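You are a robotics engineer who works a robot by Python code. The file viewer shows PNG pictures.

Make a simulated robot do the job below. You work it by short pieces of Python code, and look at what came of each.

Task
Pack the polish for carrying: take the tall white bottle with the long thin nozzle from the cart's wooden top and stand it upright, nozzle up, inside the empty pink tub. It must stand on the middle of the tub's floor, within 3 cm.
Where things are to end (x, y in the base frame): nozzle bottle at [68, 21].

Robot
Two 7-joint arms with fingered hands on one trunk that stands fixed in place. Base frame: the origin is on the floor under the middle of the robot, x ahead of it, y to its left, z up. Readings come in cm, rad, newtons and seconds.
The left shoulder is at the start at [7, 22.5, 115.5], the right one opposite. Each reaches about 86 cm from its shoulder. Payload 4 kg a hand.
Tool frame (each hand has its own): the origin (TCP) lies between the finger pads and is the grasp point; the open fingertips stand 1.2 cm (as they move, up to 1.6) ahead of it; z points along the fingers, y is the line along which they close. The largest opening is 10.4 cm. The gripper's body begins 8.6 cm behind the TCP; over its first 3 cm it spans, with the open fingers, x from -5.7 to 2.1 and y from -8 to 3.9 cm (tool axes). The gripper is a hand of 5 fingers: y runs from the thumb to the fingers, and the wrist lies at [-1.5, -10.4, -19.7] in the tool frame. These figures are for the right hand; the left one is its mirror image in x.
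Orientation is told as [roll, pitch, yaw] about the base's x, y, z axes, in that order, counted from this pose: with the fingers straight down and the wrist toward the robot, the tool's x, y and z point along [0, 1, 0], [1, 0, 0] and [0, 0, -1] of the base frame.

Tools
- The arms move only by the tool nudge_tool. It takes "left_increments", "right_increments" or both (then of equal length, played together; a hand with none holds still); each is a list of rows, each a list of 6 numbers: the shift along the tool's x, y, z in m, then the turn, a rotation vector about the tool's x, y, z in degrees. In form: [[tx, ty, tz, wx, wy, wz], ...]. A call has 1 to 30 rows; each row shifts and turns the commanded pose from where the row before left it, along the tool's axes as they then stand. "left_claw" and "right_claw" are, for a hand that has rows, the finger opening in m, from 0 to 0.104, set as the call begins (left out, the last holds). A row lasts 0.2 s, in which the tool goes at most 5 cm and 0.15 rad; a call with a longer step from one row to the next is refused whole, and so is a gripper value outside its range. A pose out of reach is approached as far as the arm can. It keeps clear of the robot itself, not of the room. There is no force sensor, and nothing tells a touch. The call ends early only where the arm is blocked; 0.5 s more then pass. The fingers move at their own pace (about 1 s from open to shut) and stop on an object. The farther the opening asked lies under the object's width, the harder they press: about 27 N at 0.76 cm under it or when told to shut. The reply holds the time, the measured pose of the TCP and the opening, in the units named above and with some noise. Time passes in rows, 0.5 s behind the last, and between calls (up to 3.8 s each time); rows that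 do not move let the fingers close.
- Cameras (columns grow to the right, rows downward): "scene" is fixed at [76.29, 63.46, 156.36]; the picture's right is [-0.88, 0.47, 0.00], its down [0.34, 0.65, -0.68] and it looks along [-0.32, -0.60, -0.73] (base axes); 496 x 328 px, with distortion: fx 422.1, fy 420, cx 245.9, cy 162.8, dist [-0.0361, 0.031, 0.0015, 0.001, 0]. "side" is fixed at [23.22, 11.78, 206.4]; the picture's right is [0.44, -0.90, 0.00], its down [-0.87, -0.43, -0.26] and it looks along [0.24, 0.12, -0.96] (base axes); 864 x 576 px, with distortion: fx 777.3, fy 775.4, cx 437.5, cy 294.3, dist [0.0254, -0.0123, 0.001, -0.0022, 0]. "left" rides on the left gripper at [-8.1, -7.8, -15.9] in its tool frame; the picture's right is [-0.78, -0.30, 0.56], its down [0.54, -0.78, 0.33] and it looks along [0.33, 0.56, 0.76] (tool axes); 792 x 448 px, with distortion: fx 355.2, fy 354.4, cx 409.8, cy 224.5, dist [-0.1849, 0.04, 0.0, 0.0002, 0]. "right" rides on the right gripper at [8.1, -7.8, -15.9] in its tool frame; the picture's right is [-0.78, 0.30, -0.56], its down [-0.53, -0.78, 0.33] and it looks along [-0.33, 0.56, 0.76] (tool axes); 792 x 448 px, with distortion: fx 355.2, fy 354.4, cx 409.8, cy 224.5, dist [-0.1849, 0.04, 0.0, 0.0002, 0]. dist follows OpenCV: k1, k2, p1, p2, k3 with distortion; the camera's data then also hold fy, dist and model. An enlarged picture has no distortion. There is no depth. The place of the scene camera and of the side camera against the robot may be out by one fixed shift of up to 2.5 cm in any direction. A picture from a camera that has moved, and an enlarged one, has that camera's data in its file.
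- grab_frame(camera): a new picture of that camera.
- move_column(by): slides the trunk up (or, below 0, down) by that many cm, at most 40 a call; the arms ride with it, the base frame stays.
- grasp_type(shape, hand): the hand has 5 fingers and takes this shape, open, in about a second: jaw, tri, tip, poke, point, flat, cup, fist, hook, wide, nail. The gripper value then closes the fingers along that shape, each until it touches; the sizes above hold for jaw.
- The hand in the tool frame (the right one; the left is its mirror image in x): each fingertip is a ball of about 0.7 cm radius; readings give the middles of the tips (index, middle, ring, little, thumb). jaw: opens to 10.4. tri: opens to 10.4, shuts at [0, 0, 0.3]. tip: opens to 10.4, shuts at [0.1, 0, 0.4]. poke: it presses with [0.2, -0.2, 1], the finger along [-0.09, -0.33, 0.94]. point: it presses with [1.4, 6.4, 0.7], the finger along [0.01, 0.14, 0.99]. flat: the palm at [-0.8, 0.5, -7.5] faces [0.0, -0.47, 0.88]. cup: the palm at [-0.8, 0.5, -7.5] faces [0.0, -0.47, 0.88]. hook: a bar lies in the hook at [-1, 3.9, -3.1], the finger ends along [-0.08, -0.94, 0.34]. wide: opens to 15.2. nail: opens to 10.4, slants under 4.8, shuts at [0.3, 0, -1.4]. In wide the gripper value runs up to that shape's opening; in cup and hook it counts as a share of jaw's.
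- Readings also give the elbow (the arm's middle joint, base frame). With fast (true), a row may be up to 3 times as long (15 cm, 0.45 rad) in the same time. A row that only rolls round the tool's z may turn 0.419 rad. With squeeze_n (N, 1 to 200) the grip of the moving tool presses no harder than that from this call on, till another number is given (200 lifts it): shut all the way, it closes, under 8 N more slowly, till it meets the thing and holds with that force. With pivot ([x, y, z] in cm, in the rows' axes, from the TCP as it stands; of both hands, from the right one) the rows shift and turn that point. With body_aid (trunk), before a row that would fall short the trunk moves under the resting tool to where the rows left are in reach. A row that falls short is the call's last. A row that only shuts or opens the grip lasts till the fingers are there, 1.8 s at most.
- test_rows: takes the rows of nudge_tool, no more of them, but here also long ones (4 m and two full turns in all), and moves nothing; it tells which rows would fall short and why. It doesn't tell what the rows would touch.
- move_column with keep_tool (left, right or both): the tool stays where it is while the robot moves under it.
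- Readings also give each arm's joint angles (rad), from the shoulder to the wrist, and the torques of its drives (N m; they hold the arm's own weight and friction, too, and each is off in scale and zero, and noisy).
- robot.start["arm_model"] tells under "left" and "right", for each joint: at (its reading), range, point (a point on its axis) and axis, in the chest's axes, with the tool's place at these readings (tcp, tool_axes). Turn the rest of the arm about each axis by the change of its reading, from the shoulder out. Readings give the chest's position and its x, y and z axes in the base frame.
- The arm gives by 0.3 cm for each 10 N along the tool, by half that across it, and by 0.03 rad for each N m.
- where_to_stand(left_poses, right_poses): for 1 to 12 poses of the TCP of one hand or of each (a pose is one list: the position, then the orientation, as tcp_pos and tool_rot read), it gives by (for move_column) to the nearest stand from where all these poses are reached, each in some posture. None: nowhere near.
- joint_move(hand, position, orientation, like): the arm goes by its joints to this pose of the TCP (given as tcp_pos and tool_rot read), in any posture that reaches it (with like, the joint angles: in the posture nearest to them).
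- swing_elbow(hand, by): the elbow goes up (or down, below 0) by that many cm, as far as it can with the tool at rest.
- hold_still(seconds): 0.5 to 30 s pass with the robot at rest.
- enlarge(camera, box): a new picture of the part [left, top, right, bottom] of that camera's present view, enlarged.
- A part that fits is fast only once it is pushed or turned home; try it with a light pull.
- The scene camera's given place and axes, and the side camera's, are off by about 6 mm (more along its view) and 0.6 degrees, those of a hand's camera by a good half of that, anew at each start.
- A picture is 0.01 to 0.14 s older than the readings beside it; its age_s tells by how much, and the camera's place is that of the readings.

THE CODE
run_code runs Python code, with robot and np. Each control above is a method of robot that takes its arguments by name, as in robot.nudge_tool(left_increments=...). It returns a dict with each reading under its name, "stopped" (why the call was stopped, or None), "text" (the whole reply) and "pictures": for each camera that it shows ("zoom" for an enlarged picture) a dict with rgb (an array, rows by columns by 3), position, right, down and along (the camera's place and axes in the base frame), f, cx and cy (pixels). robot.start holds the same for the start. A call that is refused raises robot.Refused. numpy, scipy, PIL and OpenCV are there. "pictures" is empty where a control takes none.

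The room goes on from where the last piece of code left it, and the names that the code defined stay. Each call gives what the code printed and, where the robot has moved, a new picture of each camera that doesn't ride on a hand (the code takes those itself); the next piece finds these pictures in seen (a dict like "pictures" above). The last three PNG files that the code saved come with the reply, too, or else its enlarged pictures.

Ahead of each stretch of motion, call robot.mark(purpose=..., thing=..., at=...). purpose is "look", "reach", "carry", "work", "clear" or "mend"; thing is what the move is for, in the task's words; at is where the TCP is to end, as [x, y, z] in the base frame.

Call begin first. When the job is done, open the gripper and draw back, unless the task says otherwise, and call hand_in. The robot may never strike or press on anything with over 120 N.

Request:
begin()

```text
The code runs in /workdir/runs/start0.
clock: 0.0
left_tcp_pos: [42.52, 39.93, 106.98]
left_tool_rot: [0.0, 0.001, 0.0]
left_width: 10.35
left_shape: jaw
left_fingertips: [[-0.52, 5.78, 0.26], [1.07, 5.9, 0.4], [2.85, 6.01, -0.11], [4.23, 5.71, -1.84], [0.05, -5.85, 0.18]]
left_joint angles: [0.187, 1.339, 0.38, 2.176, 1.351, -1.616, 0.506]
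left_joint torques: [6.05, 13.01, 6.15, 0.36, -0.34, 0.65, 0.02]
left_elbow: [9.98, 54.9, 108.95]
right_tcp_pos: [61.1, 0.15, 107.03]
right_tool_rot: [0.002, 0.001, 0.002]
right_width: 10.36
right_shape: jaw
right_fingertips: [[0.58, 5.8, 0.31], [-1.0, 5.92, 0.35], [-2.79, 5.9, -0.01], [-4.25, 5.65, -1.88], [0.02, -5.87, 0.21]]
right_joint angles: [1.412, 0.157, -0.988, 1.491, 0.719, -1.803, 0.983]
right_joint torques: [18.24, 2.49, 6.06, 2.18, -0.66, 0.28, 0.17]
right_elbow: [39.47, -26.09, 111.3]
trunk travel left (down, up): [-65.0, 29.0]
chest position: [-0.04, -0.09, 115.52]
chest axes: [[1.0, -0.0002, -0.0002], [0.0002, 1.0, -0.0002], [0.0002, 0.0002, 1.0]]
at 0 s; pictures: scene, side
```

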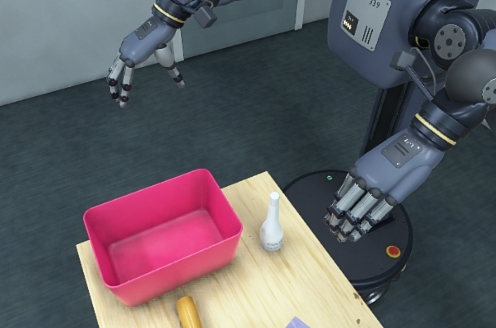

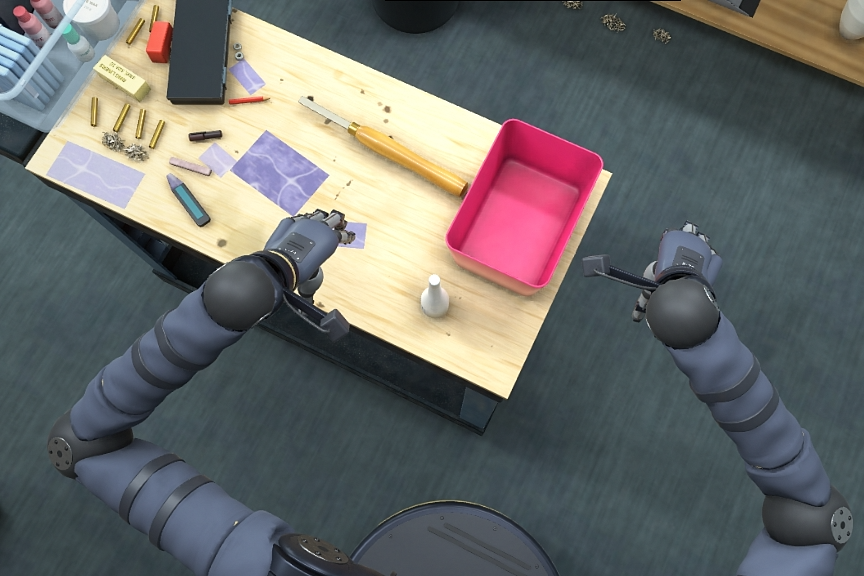

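```python
from PIL import Image
import pickle
print(robot.start.keys())
for k,v in robot.start['pictures'].items():
    print(k, {a:b for a,b in v.items() if a!='rgb'})
print(robot.start['arm_model'])
P={}
def save(p,n): Image.fromarray(p['rgb']).save(n)
r=robot.enlarge(camera='scene',box=[220,170,330,270]); P['zs']=r['pictures']['zoom']; save(P['zs'],'zs.png')
print({a:b for a,b in P['zs'].items() if a!='rgb'},P['zs']['rgb'].shape)
r=robot.enlarge(camera='side',box=[385,250,485,340]); P['zd']=r['pictures']['zoom']; save(P['zd'],'zd.png')
print({a:b for a,b in P['zd'].items() if a!='rgb'},P['zd']['rgb'].shape)
r=robot.grab_frame(camera='left'); P['l0']=r['pictures']['left']; save(P['l0'],'l0.png')
print({a:b for a,b in P['l0'].items() if a!='rgb'})
r=robot.grab_frame(camera='right'); P['r0']=r['pictures']['right']; save(P['r0'],'r0.png')
print({a:b for a,b in P['r0'].items() if a!='rgb'})
print(r['text'])
```

```text
dict_keys(['stopped', 'text', 'clock', 'left_tcp_pos', 'left_tool_rot', 'left_width', 'left_shape', 'left_fingertips', 'left_joint angles', 'left_joint torques', 'left_elbow', 'right_tcp_pos', 'right_tool_rot', 'right_width', 'right_shape', 'right_fingertips', 'right_joint angles', 'right_joint torques', 'right_elbow', 'trunk travel left (down, up)', 'chest position', 'chest axes', 'pictures', 'arm_model'])
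scene {'position': array([ 76.29,  63.46, 156.36]), 'right': array([-0.883 ,  0.4694,  0.    ]), 'down': array([ 0.3434,  0.6459, -0.6818]), 'along': array([-0.3201, -0.602 , -0.7315]), 'f': 422.1, 'cx': 245.9, 'cy': 162.8, 'fy': 420.0, 'dist': array([-0.0361,  0.031 ,  0.0015,  0.001 ,  0.    ]), 'model': 'radial', 'age_s': 0.097}
right {'position': array([ 53.41,   8.2 , 122.74]), 'right': array([ 0.2971, -0.7759,  0.5565]), 'down': array([-0.7763, -0.5356, -0.3324]), 'along': array([ 0.5559, -0.3333, -0.7615]), 'f': 355.2, 'cx': 409.8, 'cy': 224.5, 'fy': 354.4, 'dist': array([-0.1849,  0.04  ,  0.    ,  0.0002,  0.    ]), 'model': 'radial', 'age_s': 0.117}
left {'position': array([ 34.49,  31.99, 122.82]), 'right': array([-0.2963, -0.776 , -0.5568]), 'down': array([-0.7766,  0.5352, -0.3326]), 'along': array([ 0.5561,  0.3339, -0.7611]), 'f': 355.2, 'cx': 409.8, 'cy': 224.5, 'fy': 354.4, 'dist': array([-0.1849,  0.04  ,  0.    ,  0.0002,  0.    ]), 'model': 'radial', 'age_s': 0.123}
side {'position': array([ 23.22,  11.78, 206.4 ]), 'right': array([ 0.4416, -0.8972,  0.    ]), 'down': array([-0.8655, -0.426 , -0.2635]), 'along': array([ 0.2364,  0.1163, -0.9647]), 'f': 777.3, 'cx': 437.5, 'cy': 294.3, 'fy': 775.4, 'dist': array([ 0.0254, -0.0123,  0.001 , -0.0022,  0.    ]), 'model': 'radial', 'age_s': 0.114}
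{'left': {'at': [0.18675, 1.33954, 0.38066, 2.1773, 1.35036, -1.61617, 0.50667], 'range': [[-1.15192, 2.96706], [-0.40143, 2.56563], [-2.56563, 2.56563], [0.03491, 2.51327], [-2.86234, 2.86234], [-2.00713, 2.00713], [-3.00197, 3.00197]], 'point': [[6.98, 15.48, 0.01], [6.98, 22.48, 0.01], [7.4, 32.11, -2.22], [10.08, 54.77, -6.36], [17.76, 51.66, -0.55], [31.88, 41.43, 11.3], [35.19, 41.43, 6.9]], 'axis': [[0.0, -1.0, -0.0002], [0.9826, 0.0, 0.1859], [-0.0426, -0.9734, 0.225], [0.533, -0.2126, -0.819], [-0.6701, 0.4849, -0.562], [-0.3876, -0.8743, -0.2922], [-0.602, 0.0, 0.7985]], 'slides': [False, False, False, False, False, False, False], 'tcp': [42.33, 39.94, -8.43], 'tool_axes': [[0.0001, 1.0, 0.0001], [1.0, -0.0001, 0.0002], [0.0002, 0.0001, -1.0]]}, 'right': {'at': [1.41249, 0.15673, -0.98786, 1.49121, 0.7196, -1.80345, 0.98262], 'range': [[-1.15192, 2.96706], [-0.40143, 2.56563], [-2.56563, 2.56563], [0.03491, 2.51327], [-2.86234, 2.86234], [-2.00713, 2.00713], [-3.00197, 3.00197]], 'point': [[6.98, -15.52, 0.0], [6.98, -22.52, 0.0], [16.64, -24.07, -1.54], [39.6, -26.02, -4.08], [44.41, -18.43, 0.57], [50.57, -1.37, 11.31], [53.88, -1.37, 6.92]], 'axis': [[0.0, -1.0, -0.0002], [-0.1575, 0.0002, -0.9875], [0.9754, -0.156, -0.1556], [0.0466, -0.5439, 0.8379], [0.2922, 0.8095, 0.5092], [0.6646, -0.5548, 0.5005], [0.6018, 0.0003, -0.7987]], 'slides': [False, False, False, False, False, False, False], 'tcp': [61.01, 0.14, -8.42], 'tool_axes': [[-0.0002, 1.0, 0.0003], [1.0, 0.0002, 0.0], [0.0, 0.0003, -1.0]]}}
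{'position': array([ 76.29,  63.46, 156.36]), 'right': array([-0.883 ,  0.4694,  0.    ]), 'down': array([ 0.3434,  0.6459, -0.6818]), 'along': array([-0.3201, -0.602 , -0.7315]), 'f': 1358.9, 'cx': 154.2, 'cy': -23.3, 'age_s': 0.097} (324, 496, 3)
{'position': array([ 23.22,  11.78, 206.4 ]), 'right': array([ 0.4416, -0.8972,  0.    ]), 'down': array([-0.8655, -0.426 , -0.2635]), 'along': array([ 0.2364,  0.1163, -0.9647]), 'f': 4962.0, 'cx': 447.8, 'cy': 283.7, 'age_s': 0.114} (576, 864, 3)
{'position': array([ 34.49,  31.99, 122.82]), 'right': array([-0.2963, -0.776 , -0.5568]), 'down': array([-0.7766,  0.5352, -0.3326]), 'along': array([ 0.5561,  0.3339, -0.7611]), 'f': 355.2, 'cx': 409.8, 'cy': 224.5, 'fy': 354.4, 'dist': array([-0.1849,  0.04  ,  0.    ,  0.0002,  0.    ]), 'model': 'radial', 'age_s': 0.123}
{'position': array([ 53.41,   8.2 , 122.74]), 'right': array([ 0.2971, -0.7759,  0.5565]), 'down': array([-0.7763, -0.5356, -0.3324]), 'along': array([ 0.5559, -0.3333, -0.7615]), 'f': 355.2, 'cx': 409.8, 'cy': 224.5, 'fy': 354.4, 'dist': array([-0.1849,  0.04  ,  0.    ,  0.0002,  0.    ]), 'model': 'radial', 'age_s': 0.117}
taken
at 0 s; pictures: zd.png, l0.png, r0.png
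```

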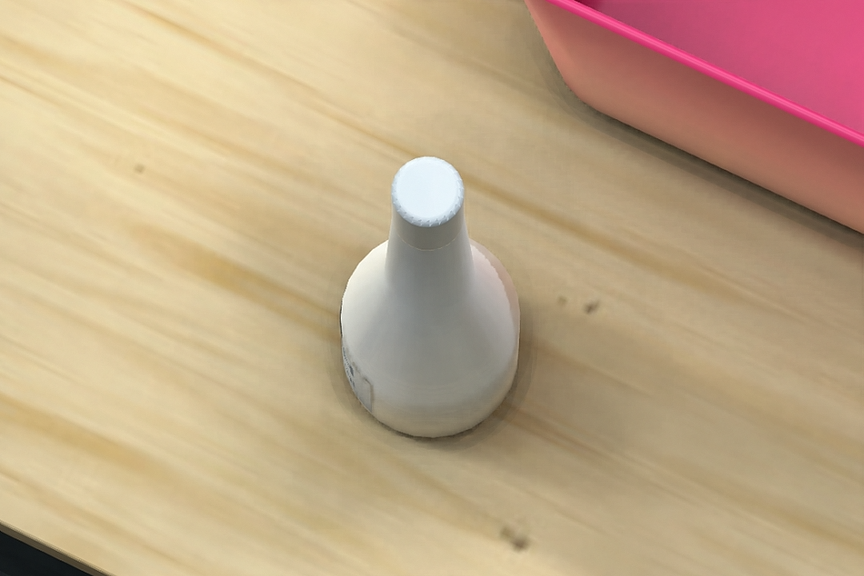

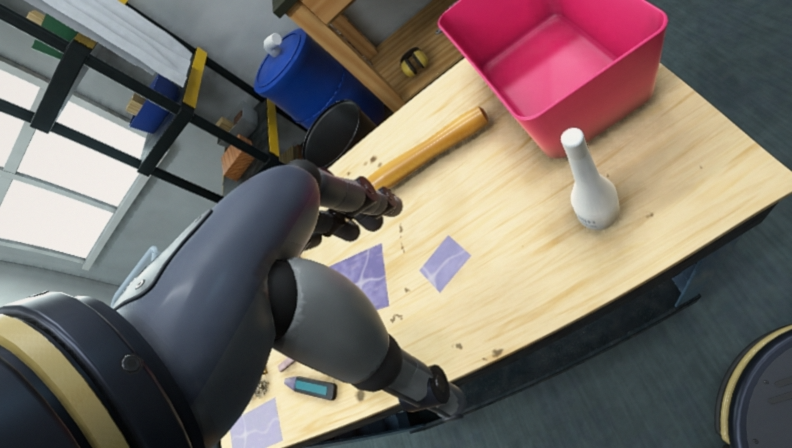

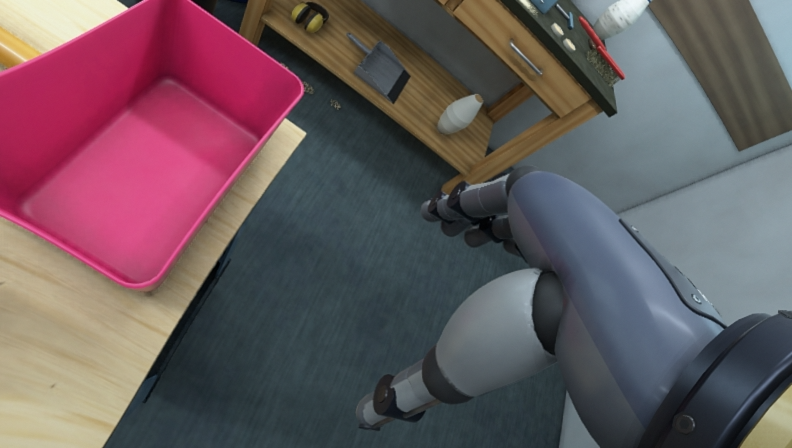

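```python
r=robot.enlarge(camera='left',box=[535,115,655,245]); P['zl']=r['pictures']['zoom']; save(P['zl'],'zl.png')
print({a:b for a,b in P['zl'].items() if a!='rgb'},P['zl']['rgb'].shape)
r=robot.enlarge(camera='scene',box=[240,185,305,260]); P['zs']=r['pictures']['zoom']; save(P['zs'],'zs.png')
print({a:b for a,b in P['zs'].items() if a!='rgb'},P['zs']['rgb'].shape)
r=robot.enlarge(camera='side',box=[420,105,640,310]); P['zt']=r['pictures']['zoom']; save(P['zt'],'zt.png')
print({a:b for a,b in P['zt'].items() if a!='rgb'},P['zt']['rgb'].shape)
```

```text
{'position': array([ 34.49,  31.99, 122.82]), 'right': array([-0.2963, -0.776 , -0.5568]), 'down': array([-0.7766,  0.5352, -0.3326]), 'along': array([ 0.5561,  0.3339, -0.7611]), 'f': 1084.4, 'cx': -221.8, 'cy': 377.6, 'age_s': 0.123} (447, 792, 3)
{'position': array([ 76.29,  63.46, 156.36]), 'right': array([-0.883 ,  0.4694,  0.    ]), 'down': array([ 0.3434,  0.6459, -0.6818]), 'along': array([-0.3201, -0.602 , -0.7315]), 'f': 1813.9, 'cx': 133.6, 'cy': -95.9, 'age_s': 0.097} (324, 496, 3)
{'position': array([ 23.22,  11.78, 206.4 ]), 'right': array([ 0.4416, -0.8972,  0.    ]), 'down': array([-0.8655, -0.426 , -0.2635]), 'along': array([ 0.2364,  0.1163, -0.9647]), 'f': 2179.0, 'cx': 172.5, 'cy': 531.7, 'age_s': 0.114} (576, 864, 3)
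at 0 s; pictures: zl.png, zs.png, zt.png
```

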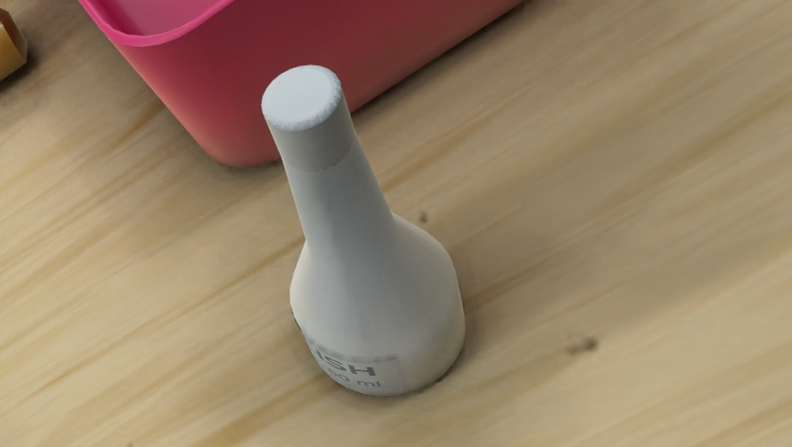

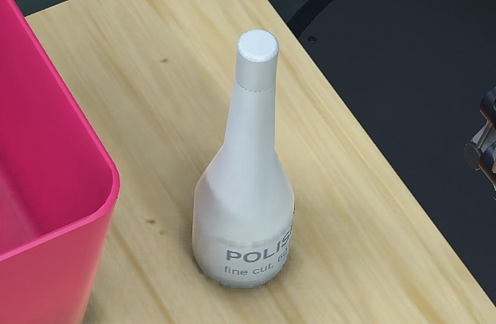

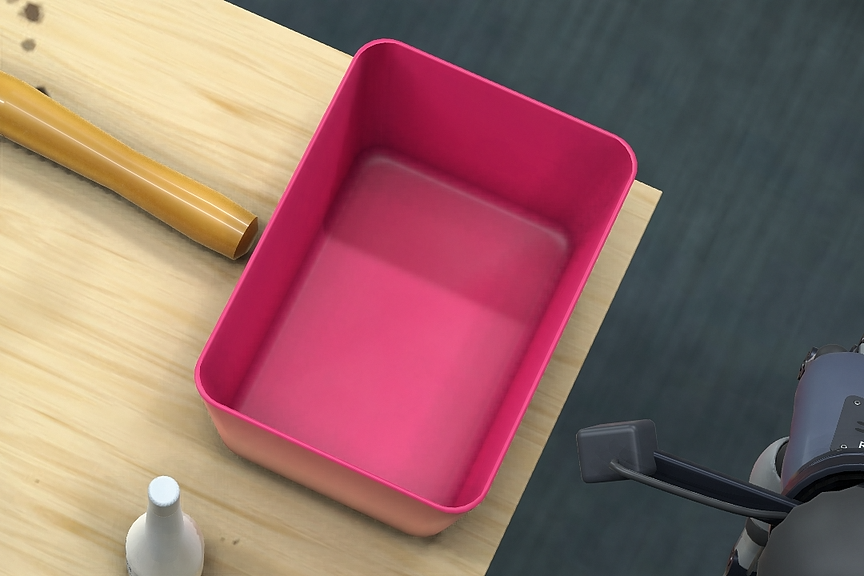

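```python
import cv2
P['scene']=robot.start['pictures']['scene'];P['side']=robot.start['pictures']['side']
def Rm(p): return np.array([p['right'],p['down'],p['along']],float)
def K(p): return np.array([[p['f'],0,p['cx']],[0,p.get('fy',p['f']),p['cy']],[0,0,1.]])
def ray(p,uv):
    d=p.get('dist',np.zeros(5))
    n=cv2.undistortPointsIter(np.array([[uv]],float),K(p),np.array(d,float),None,None,(3,100,1e-9))[0,0]
    v=Rm(p).T@np.array([n[0],n[1],1]); return np.array(p['position'],float),v/np.linalg.norm(v)
def proj(p,X):
    X=np.atleast_2d(X).astype(float); c=(X-p['position'])@Rm(p).T
    return cv2.projectPoints(c,np.zeros(3),np.zeros(3),K(p),np.array(p.get('dist',np.zeros(5)),float))[0][:,0]
def tri(obs):
    A=np.zeros((3,3));b=np.zeros(3);rs=[ray(P[k],uv) for k,uv in obs]
    for o,d in rs:
        M=np.eye(3)-np.outer(d,d);A+=M;b+=M@o
    X=np.linalg.solve(A,b)
    return X.round(2),[round(float(np.linalg.norm(np.cross(X-o,d))),2) for o,d in rs]
def onz(k,uv,z):
    o,d=ray(P[k],uv);return (o+d*(z-o[2])/d[2]).round(2)
F={'top':[('zd',(428,190)),('zl',(301,97)),('zs',(258,44))],
'k1':[('zd',(591,307)),('zl',(423,217)),('zs',(151,221))],
'k2':[('zd',(516,540)),('zl',(583,346)),('zs',(163,61))],
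'cornerFar':[('zt',(662,191)),('r0',(306,134)),('scene',(76,245))],
'cornerNear':[('side',(506,399)),('scene',(267,171))]}
for n,o in F.items():
    print(n,tri(o))
    if len(o)>2:
        for i in range(3): print('   ',[x[0] for j,x in enumerate(o) if j!=i],tri([x for j,x in enumerate(o) if j!=i]))
r=robot.enlarge(camera='scene',box=[65,160,255,315]); P['zst']=r['pictures']['zoom']; save(P['zst'],'zst.png')
r=robot.enlarge(camera='right',box=[0,0,320,300]); P['zrt']=r['pictures']['zoom']; save(P['zrt'],'zrt.png')
r=robot.enlarge(camera='left',box=[430,0,690,170]); P['zlt']=r['pictures']['zoom']; save(P['zlt'],'zlt.png')
```

```text
top (array([50.7 , 26.43, 99.2 ]), [0.66, 1.21, 0.74])
    ['zl', 'zs'] (array([50.36, 26.68, 99.34]), [0.94, 0.94])
    ['zd', 'zs'] (array([ 50.94,  26.03, 100.05]), [0.12, 0.12])
    ['zd', 'zl'] (array([52.37, 26.69, 95.22]), [0.11, 0.11])
k1 (array([53.61, 23.27, 84.28]), [0.66, 1.25, 0.76])
    ['zl', 'zs'] (array([53.28, 23.47, 84.38]), [0.98, 0.98])
    ['zd', 'zs'] (array([53.9 , 22.91, 85.28]), [0.07, 0.07])
    ['zd', 'zl'] (array([55.45, 23.36, 78.92]), [0.14, 0.14])
k2 (array([47.75, 21.12, 87.82]), [0.81, 3.75, 4.54])
    ['zl', 'zs'] (array([48.03, 20.57, 87.25]), [4.14, 4.14])
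    ['zd', 'zs'] (array([48.81, 20.01, 90.03]), [2.55, 2.55])
    ['zd', 'zl'] (array([48.6 , 22.33, 78.55]), [0.48, 0.48])
cornerFar (array([84.53,  9.48, 85.2 ]), [0.46, 1.11, 0.67])
    ['r0', 'scene'] (array([84.31,  9.56, 85.15]), [0.88, 0.88])
    ['zt', 'scene'] (array([84.8 ,  9.31, 85.82]), [0.09, 0.09])
    ['zt', 'r0'] (array([87.28,  9.75, 80.46]), [0.53, 0.53])
cornerNear (array([42.3 ,  9.42, 85.36]), [0.13, 0.13])
at 0 s; pictures: zst.png, zrt.png, zlt.png
```

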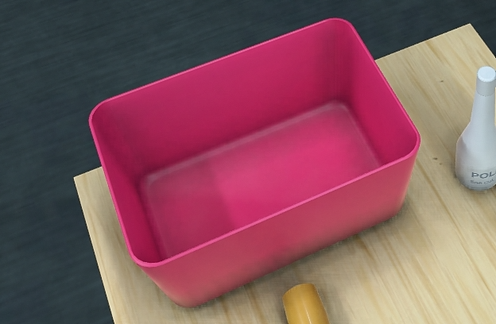

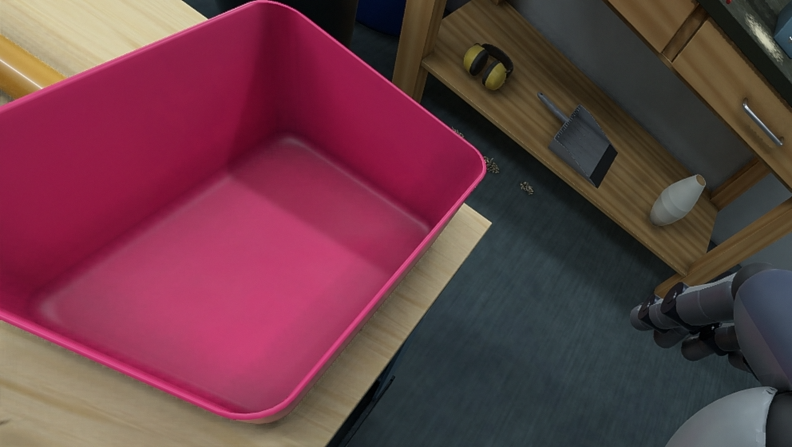

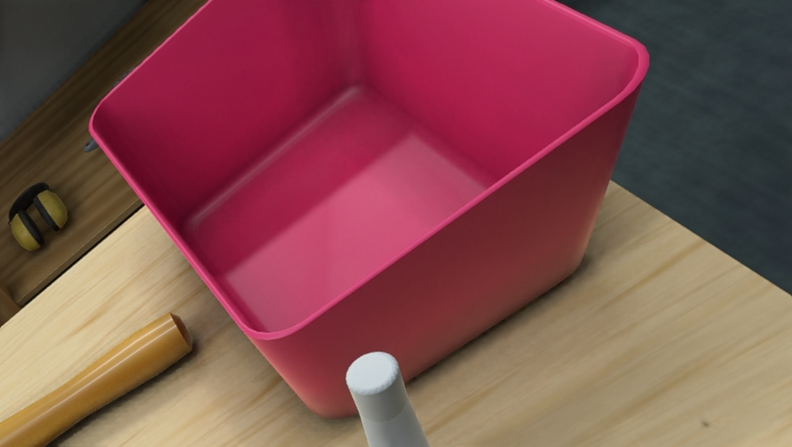

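```python
from scipy.spatial.transform import Rotation as Ro
R0=np.array([[0,1,0],[1,0,0],[0,0,-1.]]).T
def Rt(rpy): return Ro.from_euler('xyz',rpy).as_matrix()@R0
S=robot.start
def tips(S,h): return np.array(S[h+'_tcp_pos'])+np.array(S[h+'_fingertips'])@Rt(S[h+'_tool_rot']).T
from PIL import ImageDraw
def over(k,pts,n,sc=2):
    im=Image.fromarray(P[k]['rgb']);im=im.resize((im.width*sc,im.height*sc),Image.LANCZOS);d=ImageDraw.Draw(im)
    for u,v in proj(P[k],pts):
        u=(u+.5)*sc-.5;v=(v+.5)*sc-.5
        d.ellipse([u-3,v-3,u+3,v+3],outline=(0,255,0))
    im.save(n)
P['zfr']=robot.enlarge(camera='scene',box=[95,45,200,115])['pictures']['zoom']
P['zfl']=robot.enlarge(camera='scene',box=[305,185,395,250])['pictures']['zoom']
P['zfd']=robot.enlarge(camera='side',box=[610,210,740,335])['pictures']['zoom']
over('zfr',tips(S,'right'),'a.png');over('zfl',tips(S,'left'),'b.png');over('zfd',tips(S,'right'),'c.png',1)
print(tips(S,'right'),tips(S,'left'))
print(proj(P['zfr'],tips(S,'right'))*2,proj(P['zfl'],tips(S,'left'))*2,proj(P['zfd'],tips(S,'right')))
```

```text
[[ 66.89851542   0.74221705 106.71536077]
 [ 67.0216318   -0.83745672 106.67208088]
 [ 67.0055697   -2.62820884 107.02851998]
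 [ 66.76036486  -4.09243926 108.89584531]
 [ 55.22976388   0.15867951 106.82591052]] [[ 48.29973711  39.41       106.71422013]
 [ 48.41959705  41.         106.5741002 ]
 [ 48.53010699  42.78       107.08398995]
 [ 48.23183714  44.16       108.81428908]
 [ 36.66982293  39.98       106.80585009]]
[[343.69167863 593.64732967]
 [314.5949648  552.93468577]
 [285.65148473 490.08525135]
 [256.86135537 374.29650974]
 [870.50910413 406.8691828 ]] [[ 401.45090799  387.1708589 ]
 [ 461.08696654  478.89234729]
 [ 540.47560747  558.02254365]
 [ 648.03541424  556.70808901]
 [1049.40325662  111.21653042]] [[332.26216132 156.40018202]
 [383.39984932 175.80967693]
 [443.66192518 198.03442987]
 [507.5607548  206.25707819]
 [198.85976001 510.51024736]]
at 0 s; pictures: a.png, b.png, c.png
```

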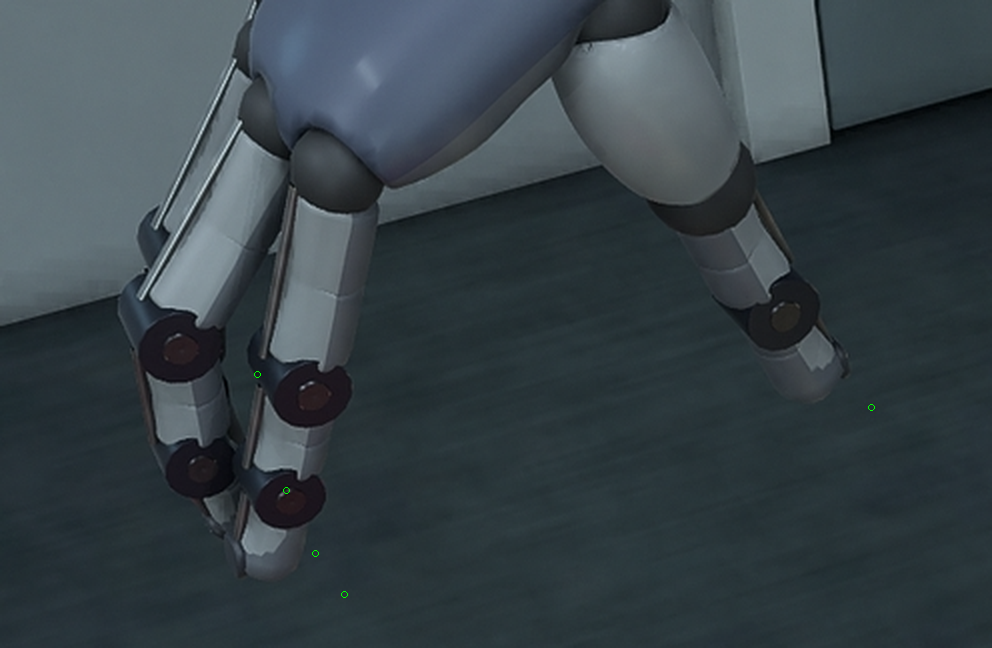

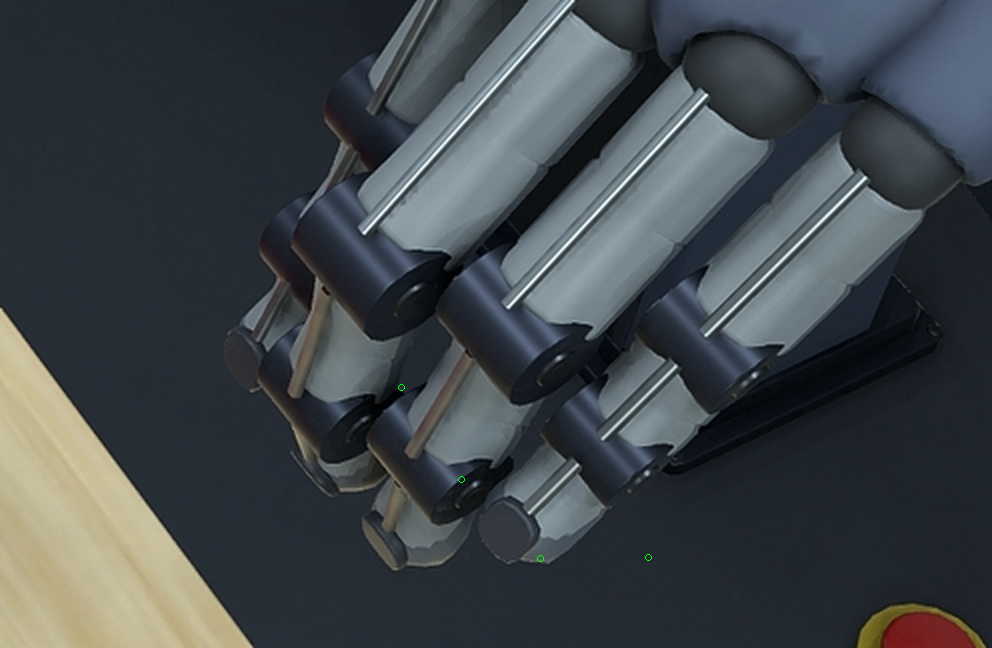

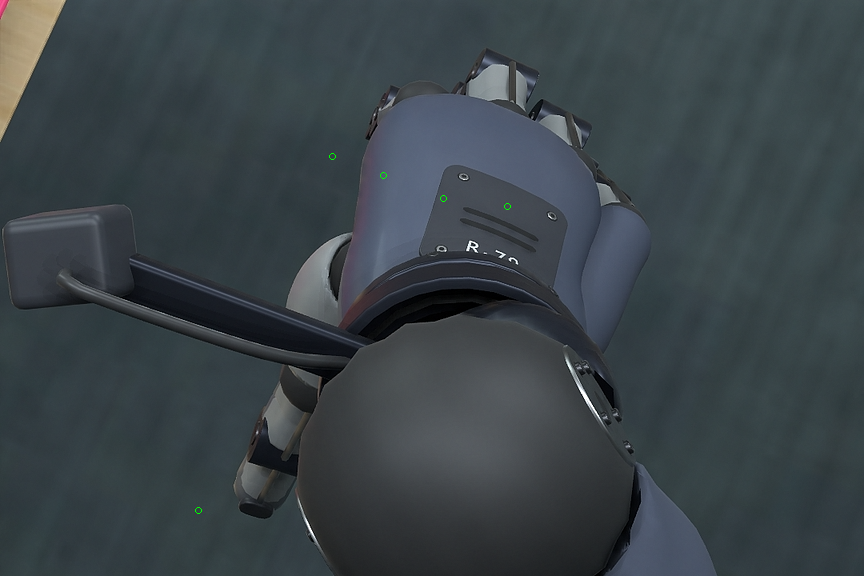

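```python
from scipy.optimize import least_squares
cam={'scene':0,'zs':0,'zst':0,'zfr':0,'zfl':0,'side':1,'zd':1,'zt':1,'zfd':1,'l0':2,'zl':2,'zlt':2,'r0':3,'zrt':3}
tr=tips(S,'right');tl=tips(S,'left')
known=[('zfr',(135,274.5),tr[0]),('zfr',(401.5,185),tr[4]),('zfl',(212.5,263.5),tl[2]),('zfl',(270,260),tl[3]),('zfl',(170,225),tl[1]),('zfd',(260,490),tr[4])]
F={'top':[('zd',(428,190)),('zl',(301,97)),('zs',(258,44))],
'k1':[('zd',(591,307)),('zl',(423,217)),('zs',(151,221))],
'k2':[('zd',(516,540)),('zl',(583,346))],
'k3':[('zd',(139,169)),('zl',(130,446))][:0],
'cornerFar':[('zt',(662,191)),('zrt',(492,224)),('zst',(74,177))],
'cornerNear':[('side',(506,399)),('zst',(470,24))]}
F={k:v for k,v in F.items() if v}
def corr(p,c,x):
    q=dict(p);d=x[3+6*c:9+6*c]
    q['position']=p['position']+d[:3]+(x[:3] if c<2 else 0)
    R=Ro.from_rotvec(np.radians(d[3:])).as_matrix()
    for a in('right','down','along'): q[a]=R@p[a]
    return q
# rim points
def rimpts(k,poly=None):
    pass
def rrect_d(xy,cx,cy,a,b,r,th):
    c,s=np.cos(th),np.sin(th);d=xy-[cx,cy];u=np.abs(d@[c,s])-(a-r);v=np.abs(d@[-s,c])-(b-r)
    return np.hypot(np.maximum(u,0),np.maximum(v,0))+np.minimum(np.maximum(u,v),0)-r
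RIM={'zt':[(386,39),(500,83),(600,128),(636,163),(560,337),(500,468),(455,513),(330,462),(230,414),(195,378),(270,220),(345,70)],
'zst':[(335,17),(220,57),(120,94),(89,120),(110,195),(128,250),(148,266),(280,212),(400,163),(420,145),(385,82),(357,35)],
'zrt':[(262,0),(130,53),(30,95),(390,82),(486,168),(400,277),(310,385),(255,421),(130,371),(20,325)],
'zlt':[(89,128),(150,56),(170,240),(265,339),(400,257),(560,145),(649,60),(590,20)]}
names=list(F)
def res(x):
    Q={k:corr(P[k],c,x) for k,c in cam.items()}
    r=list(x[:3]/1.5)
    for c in range(4):
        sg=(0.4,0.4) if c<2 else (0.22,0.22)
        r+=list(x[3+6*c:6+6*c]/sg[0])+list(x[6+6*c:9+6*c]/sg[1])
    def e(k,uv,X,s):
        o,d=ray(Q[k],uv);return list(np.cross(X-o,d)/s)
    for k,uv,X in known: r+=e(k,uv,X,0.2)
    for i,n in enumerate(names):
        X=x[27+3*i:30+3*i]
        for k,uv in F[n]: r+=e(k,uv,X,0.08)
    zs=[x[29+3*i] for i,n in enumerate(names) if n!='top']
    r+=list((np.array(zs)-np.mean(zs))/0.05)
    t=x[-7:]
    for k,L in RIM.items():
        for uv in L:
            o,d=ray(Q[k],uv);X=o+d*(t[6]-o[2])/d[2]
            r.append(rrect_d(X[:2],*t[:6])/0.2)
    return np.array(r)
x0=np.concatenate([np.zeros(27)]+[tri(F[n])[0] for n in names]+[[68,21,13,9,2,0,97]])
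sol=least_squares(res,x0);x=sol.x
np.set_printoptions(precision=2,suppress=True,linewidth=150)
print(sol.cost,x[:3],x[3:27].reshape(4,6));print(dict(zip(names,x[27:-7].reshape(-1,3))));print(x[-7:])
C=np.linalg.inv(sol.jac.T@sol.jac);print(np.sqrt(np.diag(C))[27:])
Q={k:corr(P[k],c,x) for k,c in cam.items()}
print(sol.fun[27:])
```

```text
10.202658118009523 [-1.12  1.16 -0.2 ] [[ 0.02 -0.11 -0.25  0.18  0.35  0.32]
 [-0.09  0.2   0.23  0.03  0.1  -0.27]
 [ 0.16 -0.24  0.05 -0.1  -0.03 -0.07]
 [ 0.14  0.28 -0.13  0.12 -0.02  0.12]]
{'top': array([49.72, 27.29, 99.79]), 'k1': array([52.62, 24.16, 84.98]), 'k2': array([46.36, 23.27, 84.97]), 'cornerFar': array([83.63, 10.4 , 84.98]), 'cornerNear': array([41.06, 10.65, 84.96])}
[68.1  20.85 11.99  8.54  2.06 -0.   96.04]
[0.11 0.12 0.18 0.12 0.13 0.24 0.13 0.14 0.25 0.19 0.16 0.24 0.13 0.16 0.25 0.12 0.12 0.07 0.06 0.21 0.01 0.18]
[-0.44  0.14 -0.1  -0.28  0.15 -0.08  0.22 -0.03 -0.11  0.24  0.7  -0.44  0.09 -0.56  0.21 -0.42  0.64 -0.22 -0.28 -0.53 -0.14  0.24  0.3   0.1
 -0.01  0.27 -0.17  0.03 -0.25 -0.01 -0.23 -0.27 -0.05  0.15  0.41 -0.28 -0.12 -0.26 -0.05  0.14  0.27 -0.02  0.64 -0.25  0.33 -0.44  0.08 -0.35
 -0.18  0.13 -0.12 -0.05  0.44 -0.02  0.18 -0.41  0.23  0.16 -0.04  0.08 -0.2  -0.57  0.16 -0.25 -0.45 -0.28  0.04  0.01  0.57  0.1  -0.38 -0.5
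 -0.02  0.14  0.06 -0.07 -0.11  0.47  0.22 -0.42 -0.79  0.66  0.19 -1.04 -0.61  0.41  0.2   0.25  0.14 -0.14  0.03  0.18  0.85 -0.18  0.18  0.08
  0.23  0.48  0.07 -0.12  0.21  0.22 -0.19]
at 0 s; pictures: none, as the robot has not moved
```

```python
B=np.array([49.72,27.29])
def prof(k,uv):
    o,d=ray(Q[k],uv);t=((B-o[:2])@d[:2])/(d[:2]@d[:2]);X=o+t*d
    return round(X[2]-85,2),round(float(np.linalg.norm(X[:2]-B)),2)
for uv in [(238,45),(278,47),(234,84),(276,88),(229,115),(275,120),(224,143),(275,150),(210,165),(285,175),(196,187),(293,198),(192,230),(295,225),(192,245),(290,255)]:
    print(uv,prof('zs',uv))
for uv in [(392,190),(464,190),(386,250),(472,255),(341,315),(520,320),(343,355),(518,360)]:
    print(uv,prof('zd',uv))
def circ(r,z,c=B): 
    a=np.linspace(0,2*np.pi,24,endpoint=False);return np.c_[c[0]+r*np.cos(a),c[1]+r*np.sin(a),np.full(24,z)]
pts=np.vstack([circ(2.1,85.1),circ(2.15,89.5),circ(1.05,93),circ(.8,99.7)])
for k,n,sc in(('zs','a.png',2),('zl','b.png',1)):
    P['tmp']=Q[k];over('tmp',pts,n,sc)
```

```text
(238, 45) (np.float64(14.64), 0.76)
(278, 47) (np.float64(14.76), 0.82)
(234, 84) (np.float64(12.11), 0.8)
(276, 88) (np.float64(12.12), 0.91)
(229, 115) (np.float64(9.99), 0.9)
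(275, 120) (np.float64(9.96), 1.01)
(224, 143) (np.float64(7.99), 1.02)
(275, 150) (np.float64(7.86), 1.14)
(210, 165) (np.float64(6.33), 1.55)
(285, 175) (np.float64(6.16), 1.68)
(196, 187) (np.float64(4.63), 2.1)
(293, 198) (np.float64(4.56), 2.15)
(192, 230) (np.float64(1.22), 2.17)
(295, 225) (np.float64(2.51), 2.38)
(192, 245) (np.float64(-0.02), 2.13)
(290, 255) (np.float64(0.03), 2.33)
(392, 190) (np.float64(15.01), 0.77)
(464, 190) (np.float64(14.91), 0.84)
(386, 250) (np.float64(10.07), 0.97)
(472, 255) (np.float64(9.51), 1.04)
(341, 315) (np.float64(4.68), 2.14)
(520, 320) (np.float64(3.93), 2.24)
(343, 355) (np.float64(0.78), 2.18)
(518, 360) (np.float64(-0.03), 2.24)
at 0 s; pictures: a.png, b.png
```

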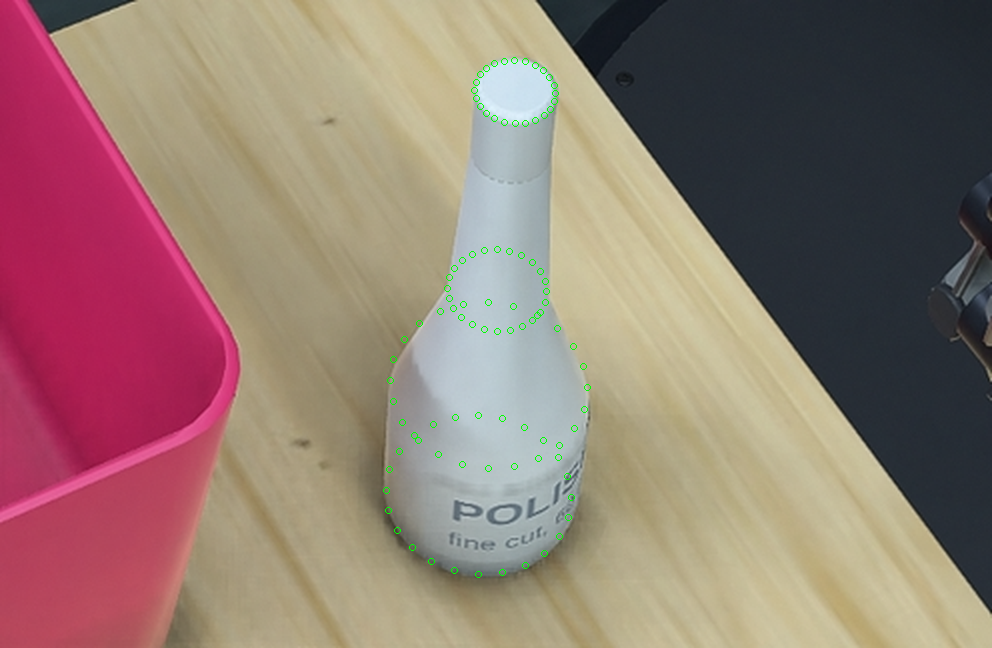

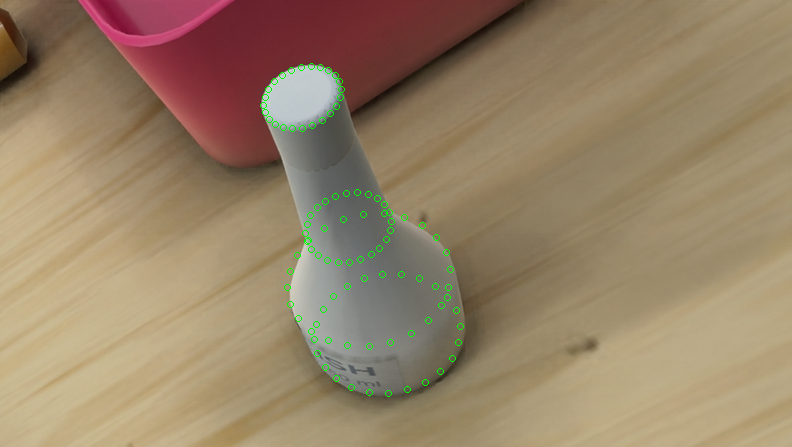

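```python
from scipy.spatial.transform import Slerp
from scipy.interpolate import CubicSpline
def rows_from(p0,Ra,poses):
    out=[];p=np.array(p0,float);R=Ra
    for q,Rq in poses:
        out.append([*(R.T@(q-p)/100),*np.degrees(Ro.from_matrix(R.T@Rq).as_rotvec())]);p=np.array(q,float);R=Rq
    return [[float(a) for a in r] for r in out]
def ease(n): 
    t=np.arange(1,n+1)/n;return (1-np.cos(np.pi*t))/2
def curve(ctrl,Ra,Rb,n):
    ctrl=np.array(ctrl,float);u=np.linspace(0,1,400);m=len(ctrl)-1
    from math import comb
    c=sum(comb(m,i)*(u**i*(1-u)**(m-i))[:,None]*ctrl[i] for i in range(m+1))
    s=np.r_[0,np.cumsum(np.linalg.norm(np.diff(c,axis=0),axis=1))];s/=s[-1]
    sl=Slerp([0,1],Ro.from_matrix([Ra,Rb]))
    return [(np.array([np.interp(e,s,c[:,j]) for j in range(3)]),sl(min(e,1)).as_matrix()) for e in ease(n)]
p0=np.array(S['left_tcp_pos']);Ra=Rt(S['left_tool_rot'])
for yaw in(-25,-40,-55):
    Rg=Rt([0,0,np.radians(yaw)])
    off=Rg@np.array([0.22,0.1,0])
    g=np.array([*B,97.5])-off;t=np.array([68.05,20.9,97.8])-off
    W=[(g+[0,0,6],Rg),(g,Rg),(g+[0,0,14],Rg),(t+[0,0,14],Rg),(t,Rg),(t+[0,0,12],Rg)]
    r=robot.test_rows(left_increments=rows_from(p0,Ra,W));print(yaw,r['text'])
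```

```text
-25 every row is in reach
left fingertips at the last pose, as now bent (base frame): [[72.7, 17.8, 109.6], [73.5, 19.3, 109.5], [74.3, 20.8, 109.9], [74.7, 22.3, 111.8], [62.3, 23.3, 109.7]]
-40 every row is in reach
left fingertips at the last pose, as now bent (base frame): [[71.7, 16.6, 109.6], [72.9, 17.9, 109.5], [74.1, 19.1, 109.9], [74.8, 20.5, 111.8], [63.1, 24.6, 109.7]]
-55 every row is in reach
left fingertips at the last pose, as now bent (base frame): [[70.5, 15.8, 109.6], [71.9, 16.7, 109.5], [73.4, 17.6, 109.9], [74.4, 18.7, 111.8], [64.3, 25.7, 109.7]]
at 0 s; pictures: scene, side
```

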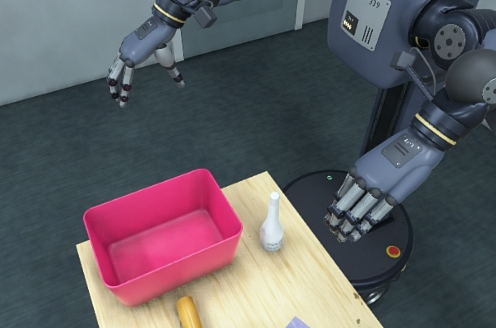

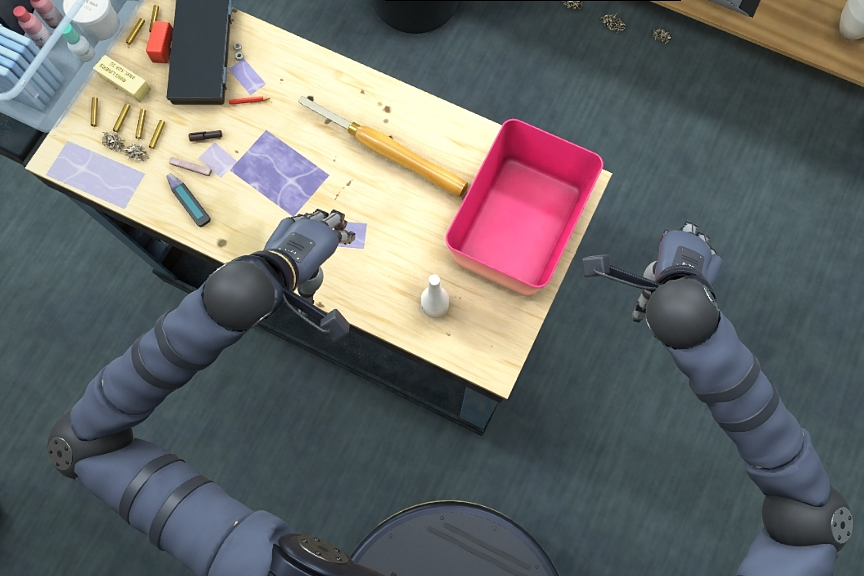

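```python
Rg=Rt([0,0,np.radians(-40)]);off=Rg@np.array([0.22,0.1,0])
g=np.array([*B,97.5])-off;pre=g+[0,0,5]
rows=rows_from(p0,Ra,curve([p0,[pre[0],pre[1],106.5],pre],Ra,Rg,10))
robot.mark(purpose='reach',thing='nozzle bottle',at=[float(a) for a in g])
r=robot.nudge_tool(left_increments=rows,left_claw=0.05);print(r['text'],pre)
cur=pre.copy();S1=r
P['l1']=robot.grab_frame(camera='left')['pictures']['left']
uv=proj(P['l1'],[*B,98])[0];print(uv)
P['zl1']=robot.enlarge(camera='left',box=[int(uv[0]-130),int(uv[1]-100),int(uv[0]+130),int(uv[1]+100)])['pictures']['zoom']
P['tmp']=corr(P['zl1'],2,x);over('tmp',np.vstack([circ(.8,99.7),circ(2.2,85.1),tips(r,'left')]),'a.png',1)
save(P['l1'],'b.png')
```

```text
clock: 2.5
left_tcp_pos: [49.35, 27.29, 102.55]
left_tool_rot: [0.002, 0.003, -0.702]
left_width: 5.01
left_shape: jaw
left_fingertips: [[-0.55, 3.19, 0.34], [1.12, 3.15, 0.38], [2.79, 3.35, 0.01], [4.32, 3.51, -1.18], [-0.07, -3.28, 0.29]]
left_joint angles: [-0.539, 2.046, 0.518, 1.993, 1.981, -0.705, -0.112]
left_joint torques: [9.33, 9.31, 7.39, -1.85, 0.18, 0.64, -0.02]
left_elbow: [16.65, 51.41, 128.56]
right_tcp_pos: [61.11, 0.17, 107.02]
right_tool_rot: [0.002, 0.001, 0.002]
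right_width: 10.36
right_shape: jaw
right_fingertips: [[0.58, 5.8, 0.31], [-1.0, 5.92, 0.35], [-2.79, 5.9, -0.01], [-4.25, 5.65, -1.88], [0.02, -5.87, 0.21]]
right_joint angles: [1.407, 0.157, -0.988, 1.492, 0.714, -1.801, 0.983]
right_joint torques: [18.0, 2.73, 5.98, 2.18, -0.66, 0.27, 0.14]
right_elbow: [39.47, -26.09, 111.3]
left joints allow a turn about the tool's z of: [2.967, -2.793]
trunk travel left (down, up): [-65.0, 29.0]
chest position: [-0.09, 0.05, 115.81]
chest axes: [[1.0, 0.0, -0.0001], [0.0, 1.0, -0.0002], [0.0001, 0.0002, 1.0]] [ 49.5   27.19 102.5 ]
[447.59 298.26]
at 2 s; pictures: scene, side, a.png, b.png
```

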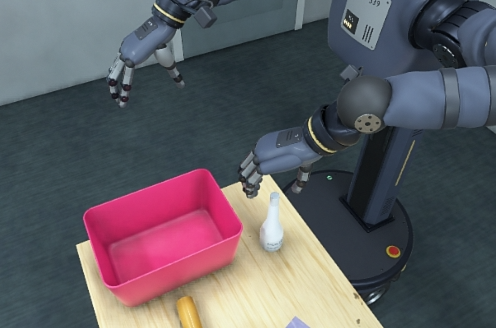

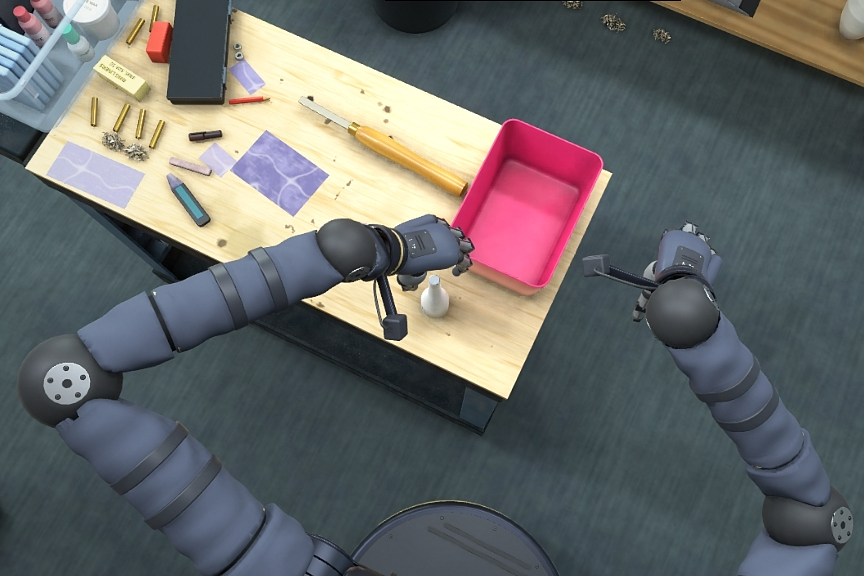

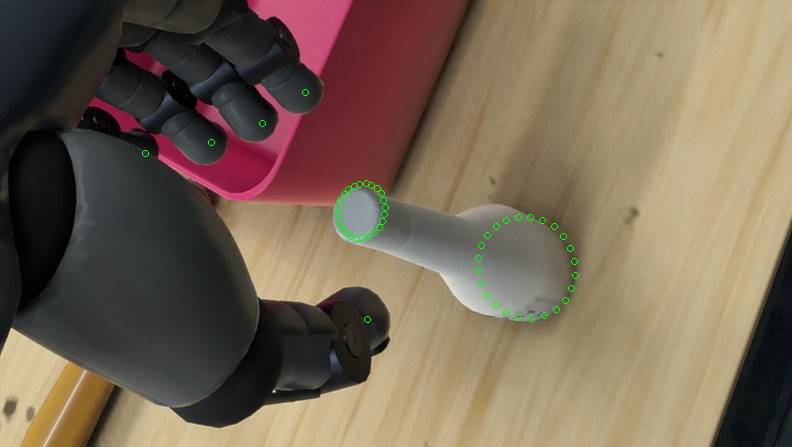

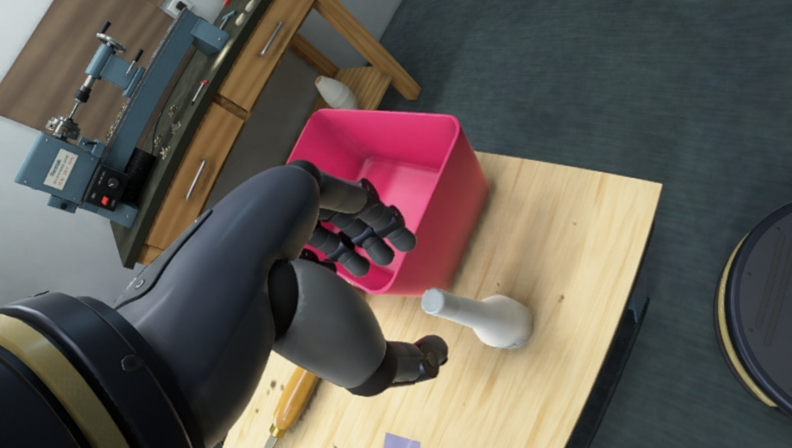

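```python
robot.mark(purpose='reach',thing='nozzle bottle',at=[float(a) for a in g])
r=robot.nudge_tool(left_increments=rows_from(cur,Rg,curve([cur,g],Rg,Rg,5)));cur=g.copy()
print(r['left_tcp_pos'],r['left_tool_rot'],r['stopped'])
r=robot.nudge_tool(left_increments=[[0]*6],left_claw=0.0,squeeze_n=15);print(r['text']);S2=r
P['l2']=robot.grab_frame(camera='left')['pictures']['left']
P['zl2']=robot.enlarge(camera='left',box=[310,180,570,380])['pictures']['zoom']
P['tmp']=P['zl2'];over('tmp',np.vstack([circ(.8,99.7),circ(2.2,85.1),tips(r,'left')]),'a.png',1)
P['zs2']=robot.enlarge(camera='scene',box=[230,165,320,260])['pictures']['zoom']
P['tmp']=corr(P['zs2'],0,x);over('tmp',np.vstack([circ(.8,99.7),circ(2.2,85.1),tips(r,'left')]),'b.png',2)
```

```text
[49.3, 27.27, 97.64] [0.002, 0.003, -0.702] None
clock: 6.1
left_tcp_pos: [49.32, 27.26, 97.62]
left_tool_rot: [0.002, 0.003, -0.702]
left_width: 0.93
left_shape: jaw
left_fingertips: [[-0.58, 0.79, 0.46], [1.05, 1.05, 0.42], [2.67, 0.38, -0.03], [4.2, 0.56, -1.24], [-0.09, -1.38, 0.28]]
left_joint angles: [-0.635, 2.053, 0.466, 2.019, 1.881, -0.571, -0.075]
left_joint torques: [9.61, 8.94, 7.0, -1.68, 0.12, 0.6, -0.01]
left_elbow: [17.96, 51.26, 127.83]
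right_tcp_pos: [61.12, 0.17, 107.0]
right_tool_rot: [0.002, 0.001, 0.002]
right_width: 10.36
right_shape: jaw
right_fingertips: [[0.58, 5.8, 0.31], [-1.0, 5.92, 0.35], [-2.79, 5.9, -0.01], [-4.25, 5.65, -1.88], [0.02, -5.87, 0.21]]
right_joint angles: [1.405, 0.157, -0.988, 1.492, 0.714, -1.801, 0.983]
right_joint torques: [18.25, 2.62, 5.91, 2.09, -0.66, 0.28, 0.13]
right_elbow: [39.47, -26.09, 111.3]
left joints allow a turn about the tool's z of: [2.618, -0.175]
trunk travel left (down, up): [-65.0, 29.0]
chest position: [-0.07, 0.06, 115.81]
chest axes: [[1.0, 0.0, -0.0002], [0.0, 1.0, -0.0003], [0.0002, 0.0003, 1.0]]
at 6 s; pictures: scene, side, a.png, b.png
```

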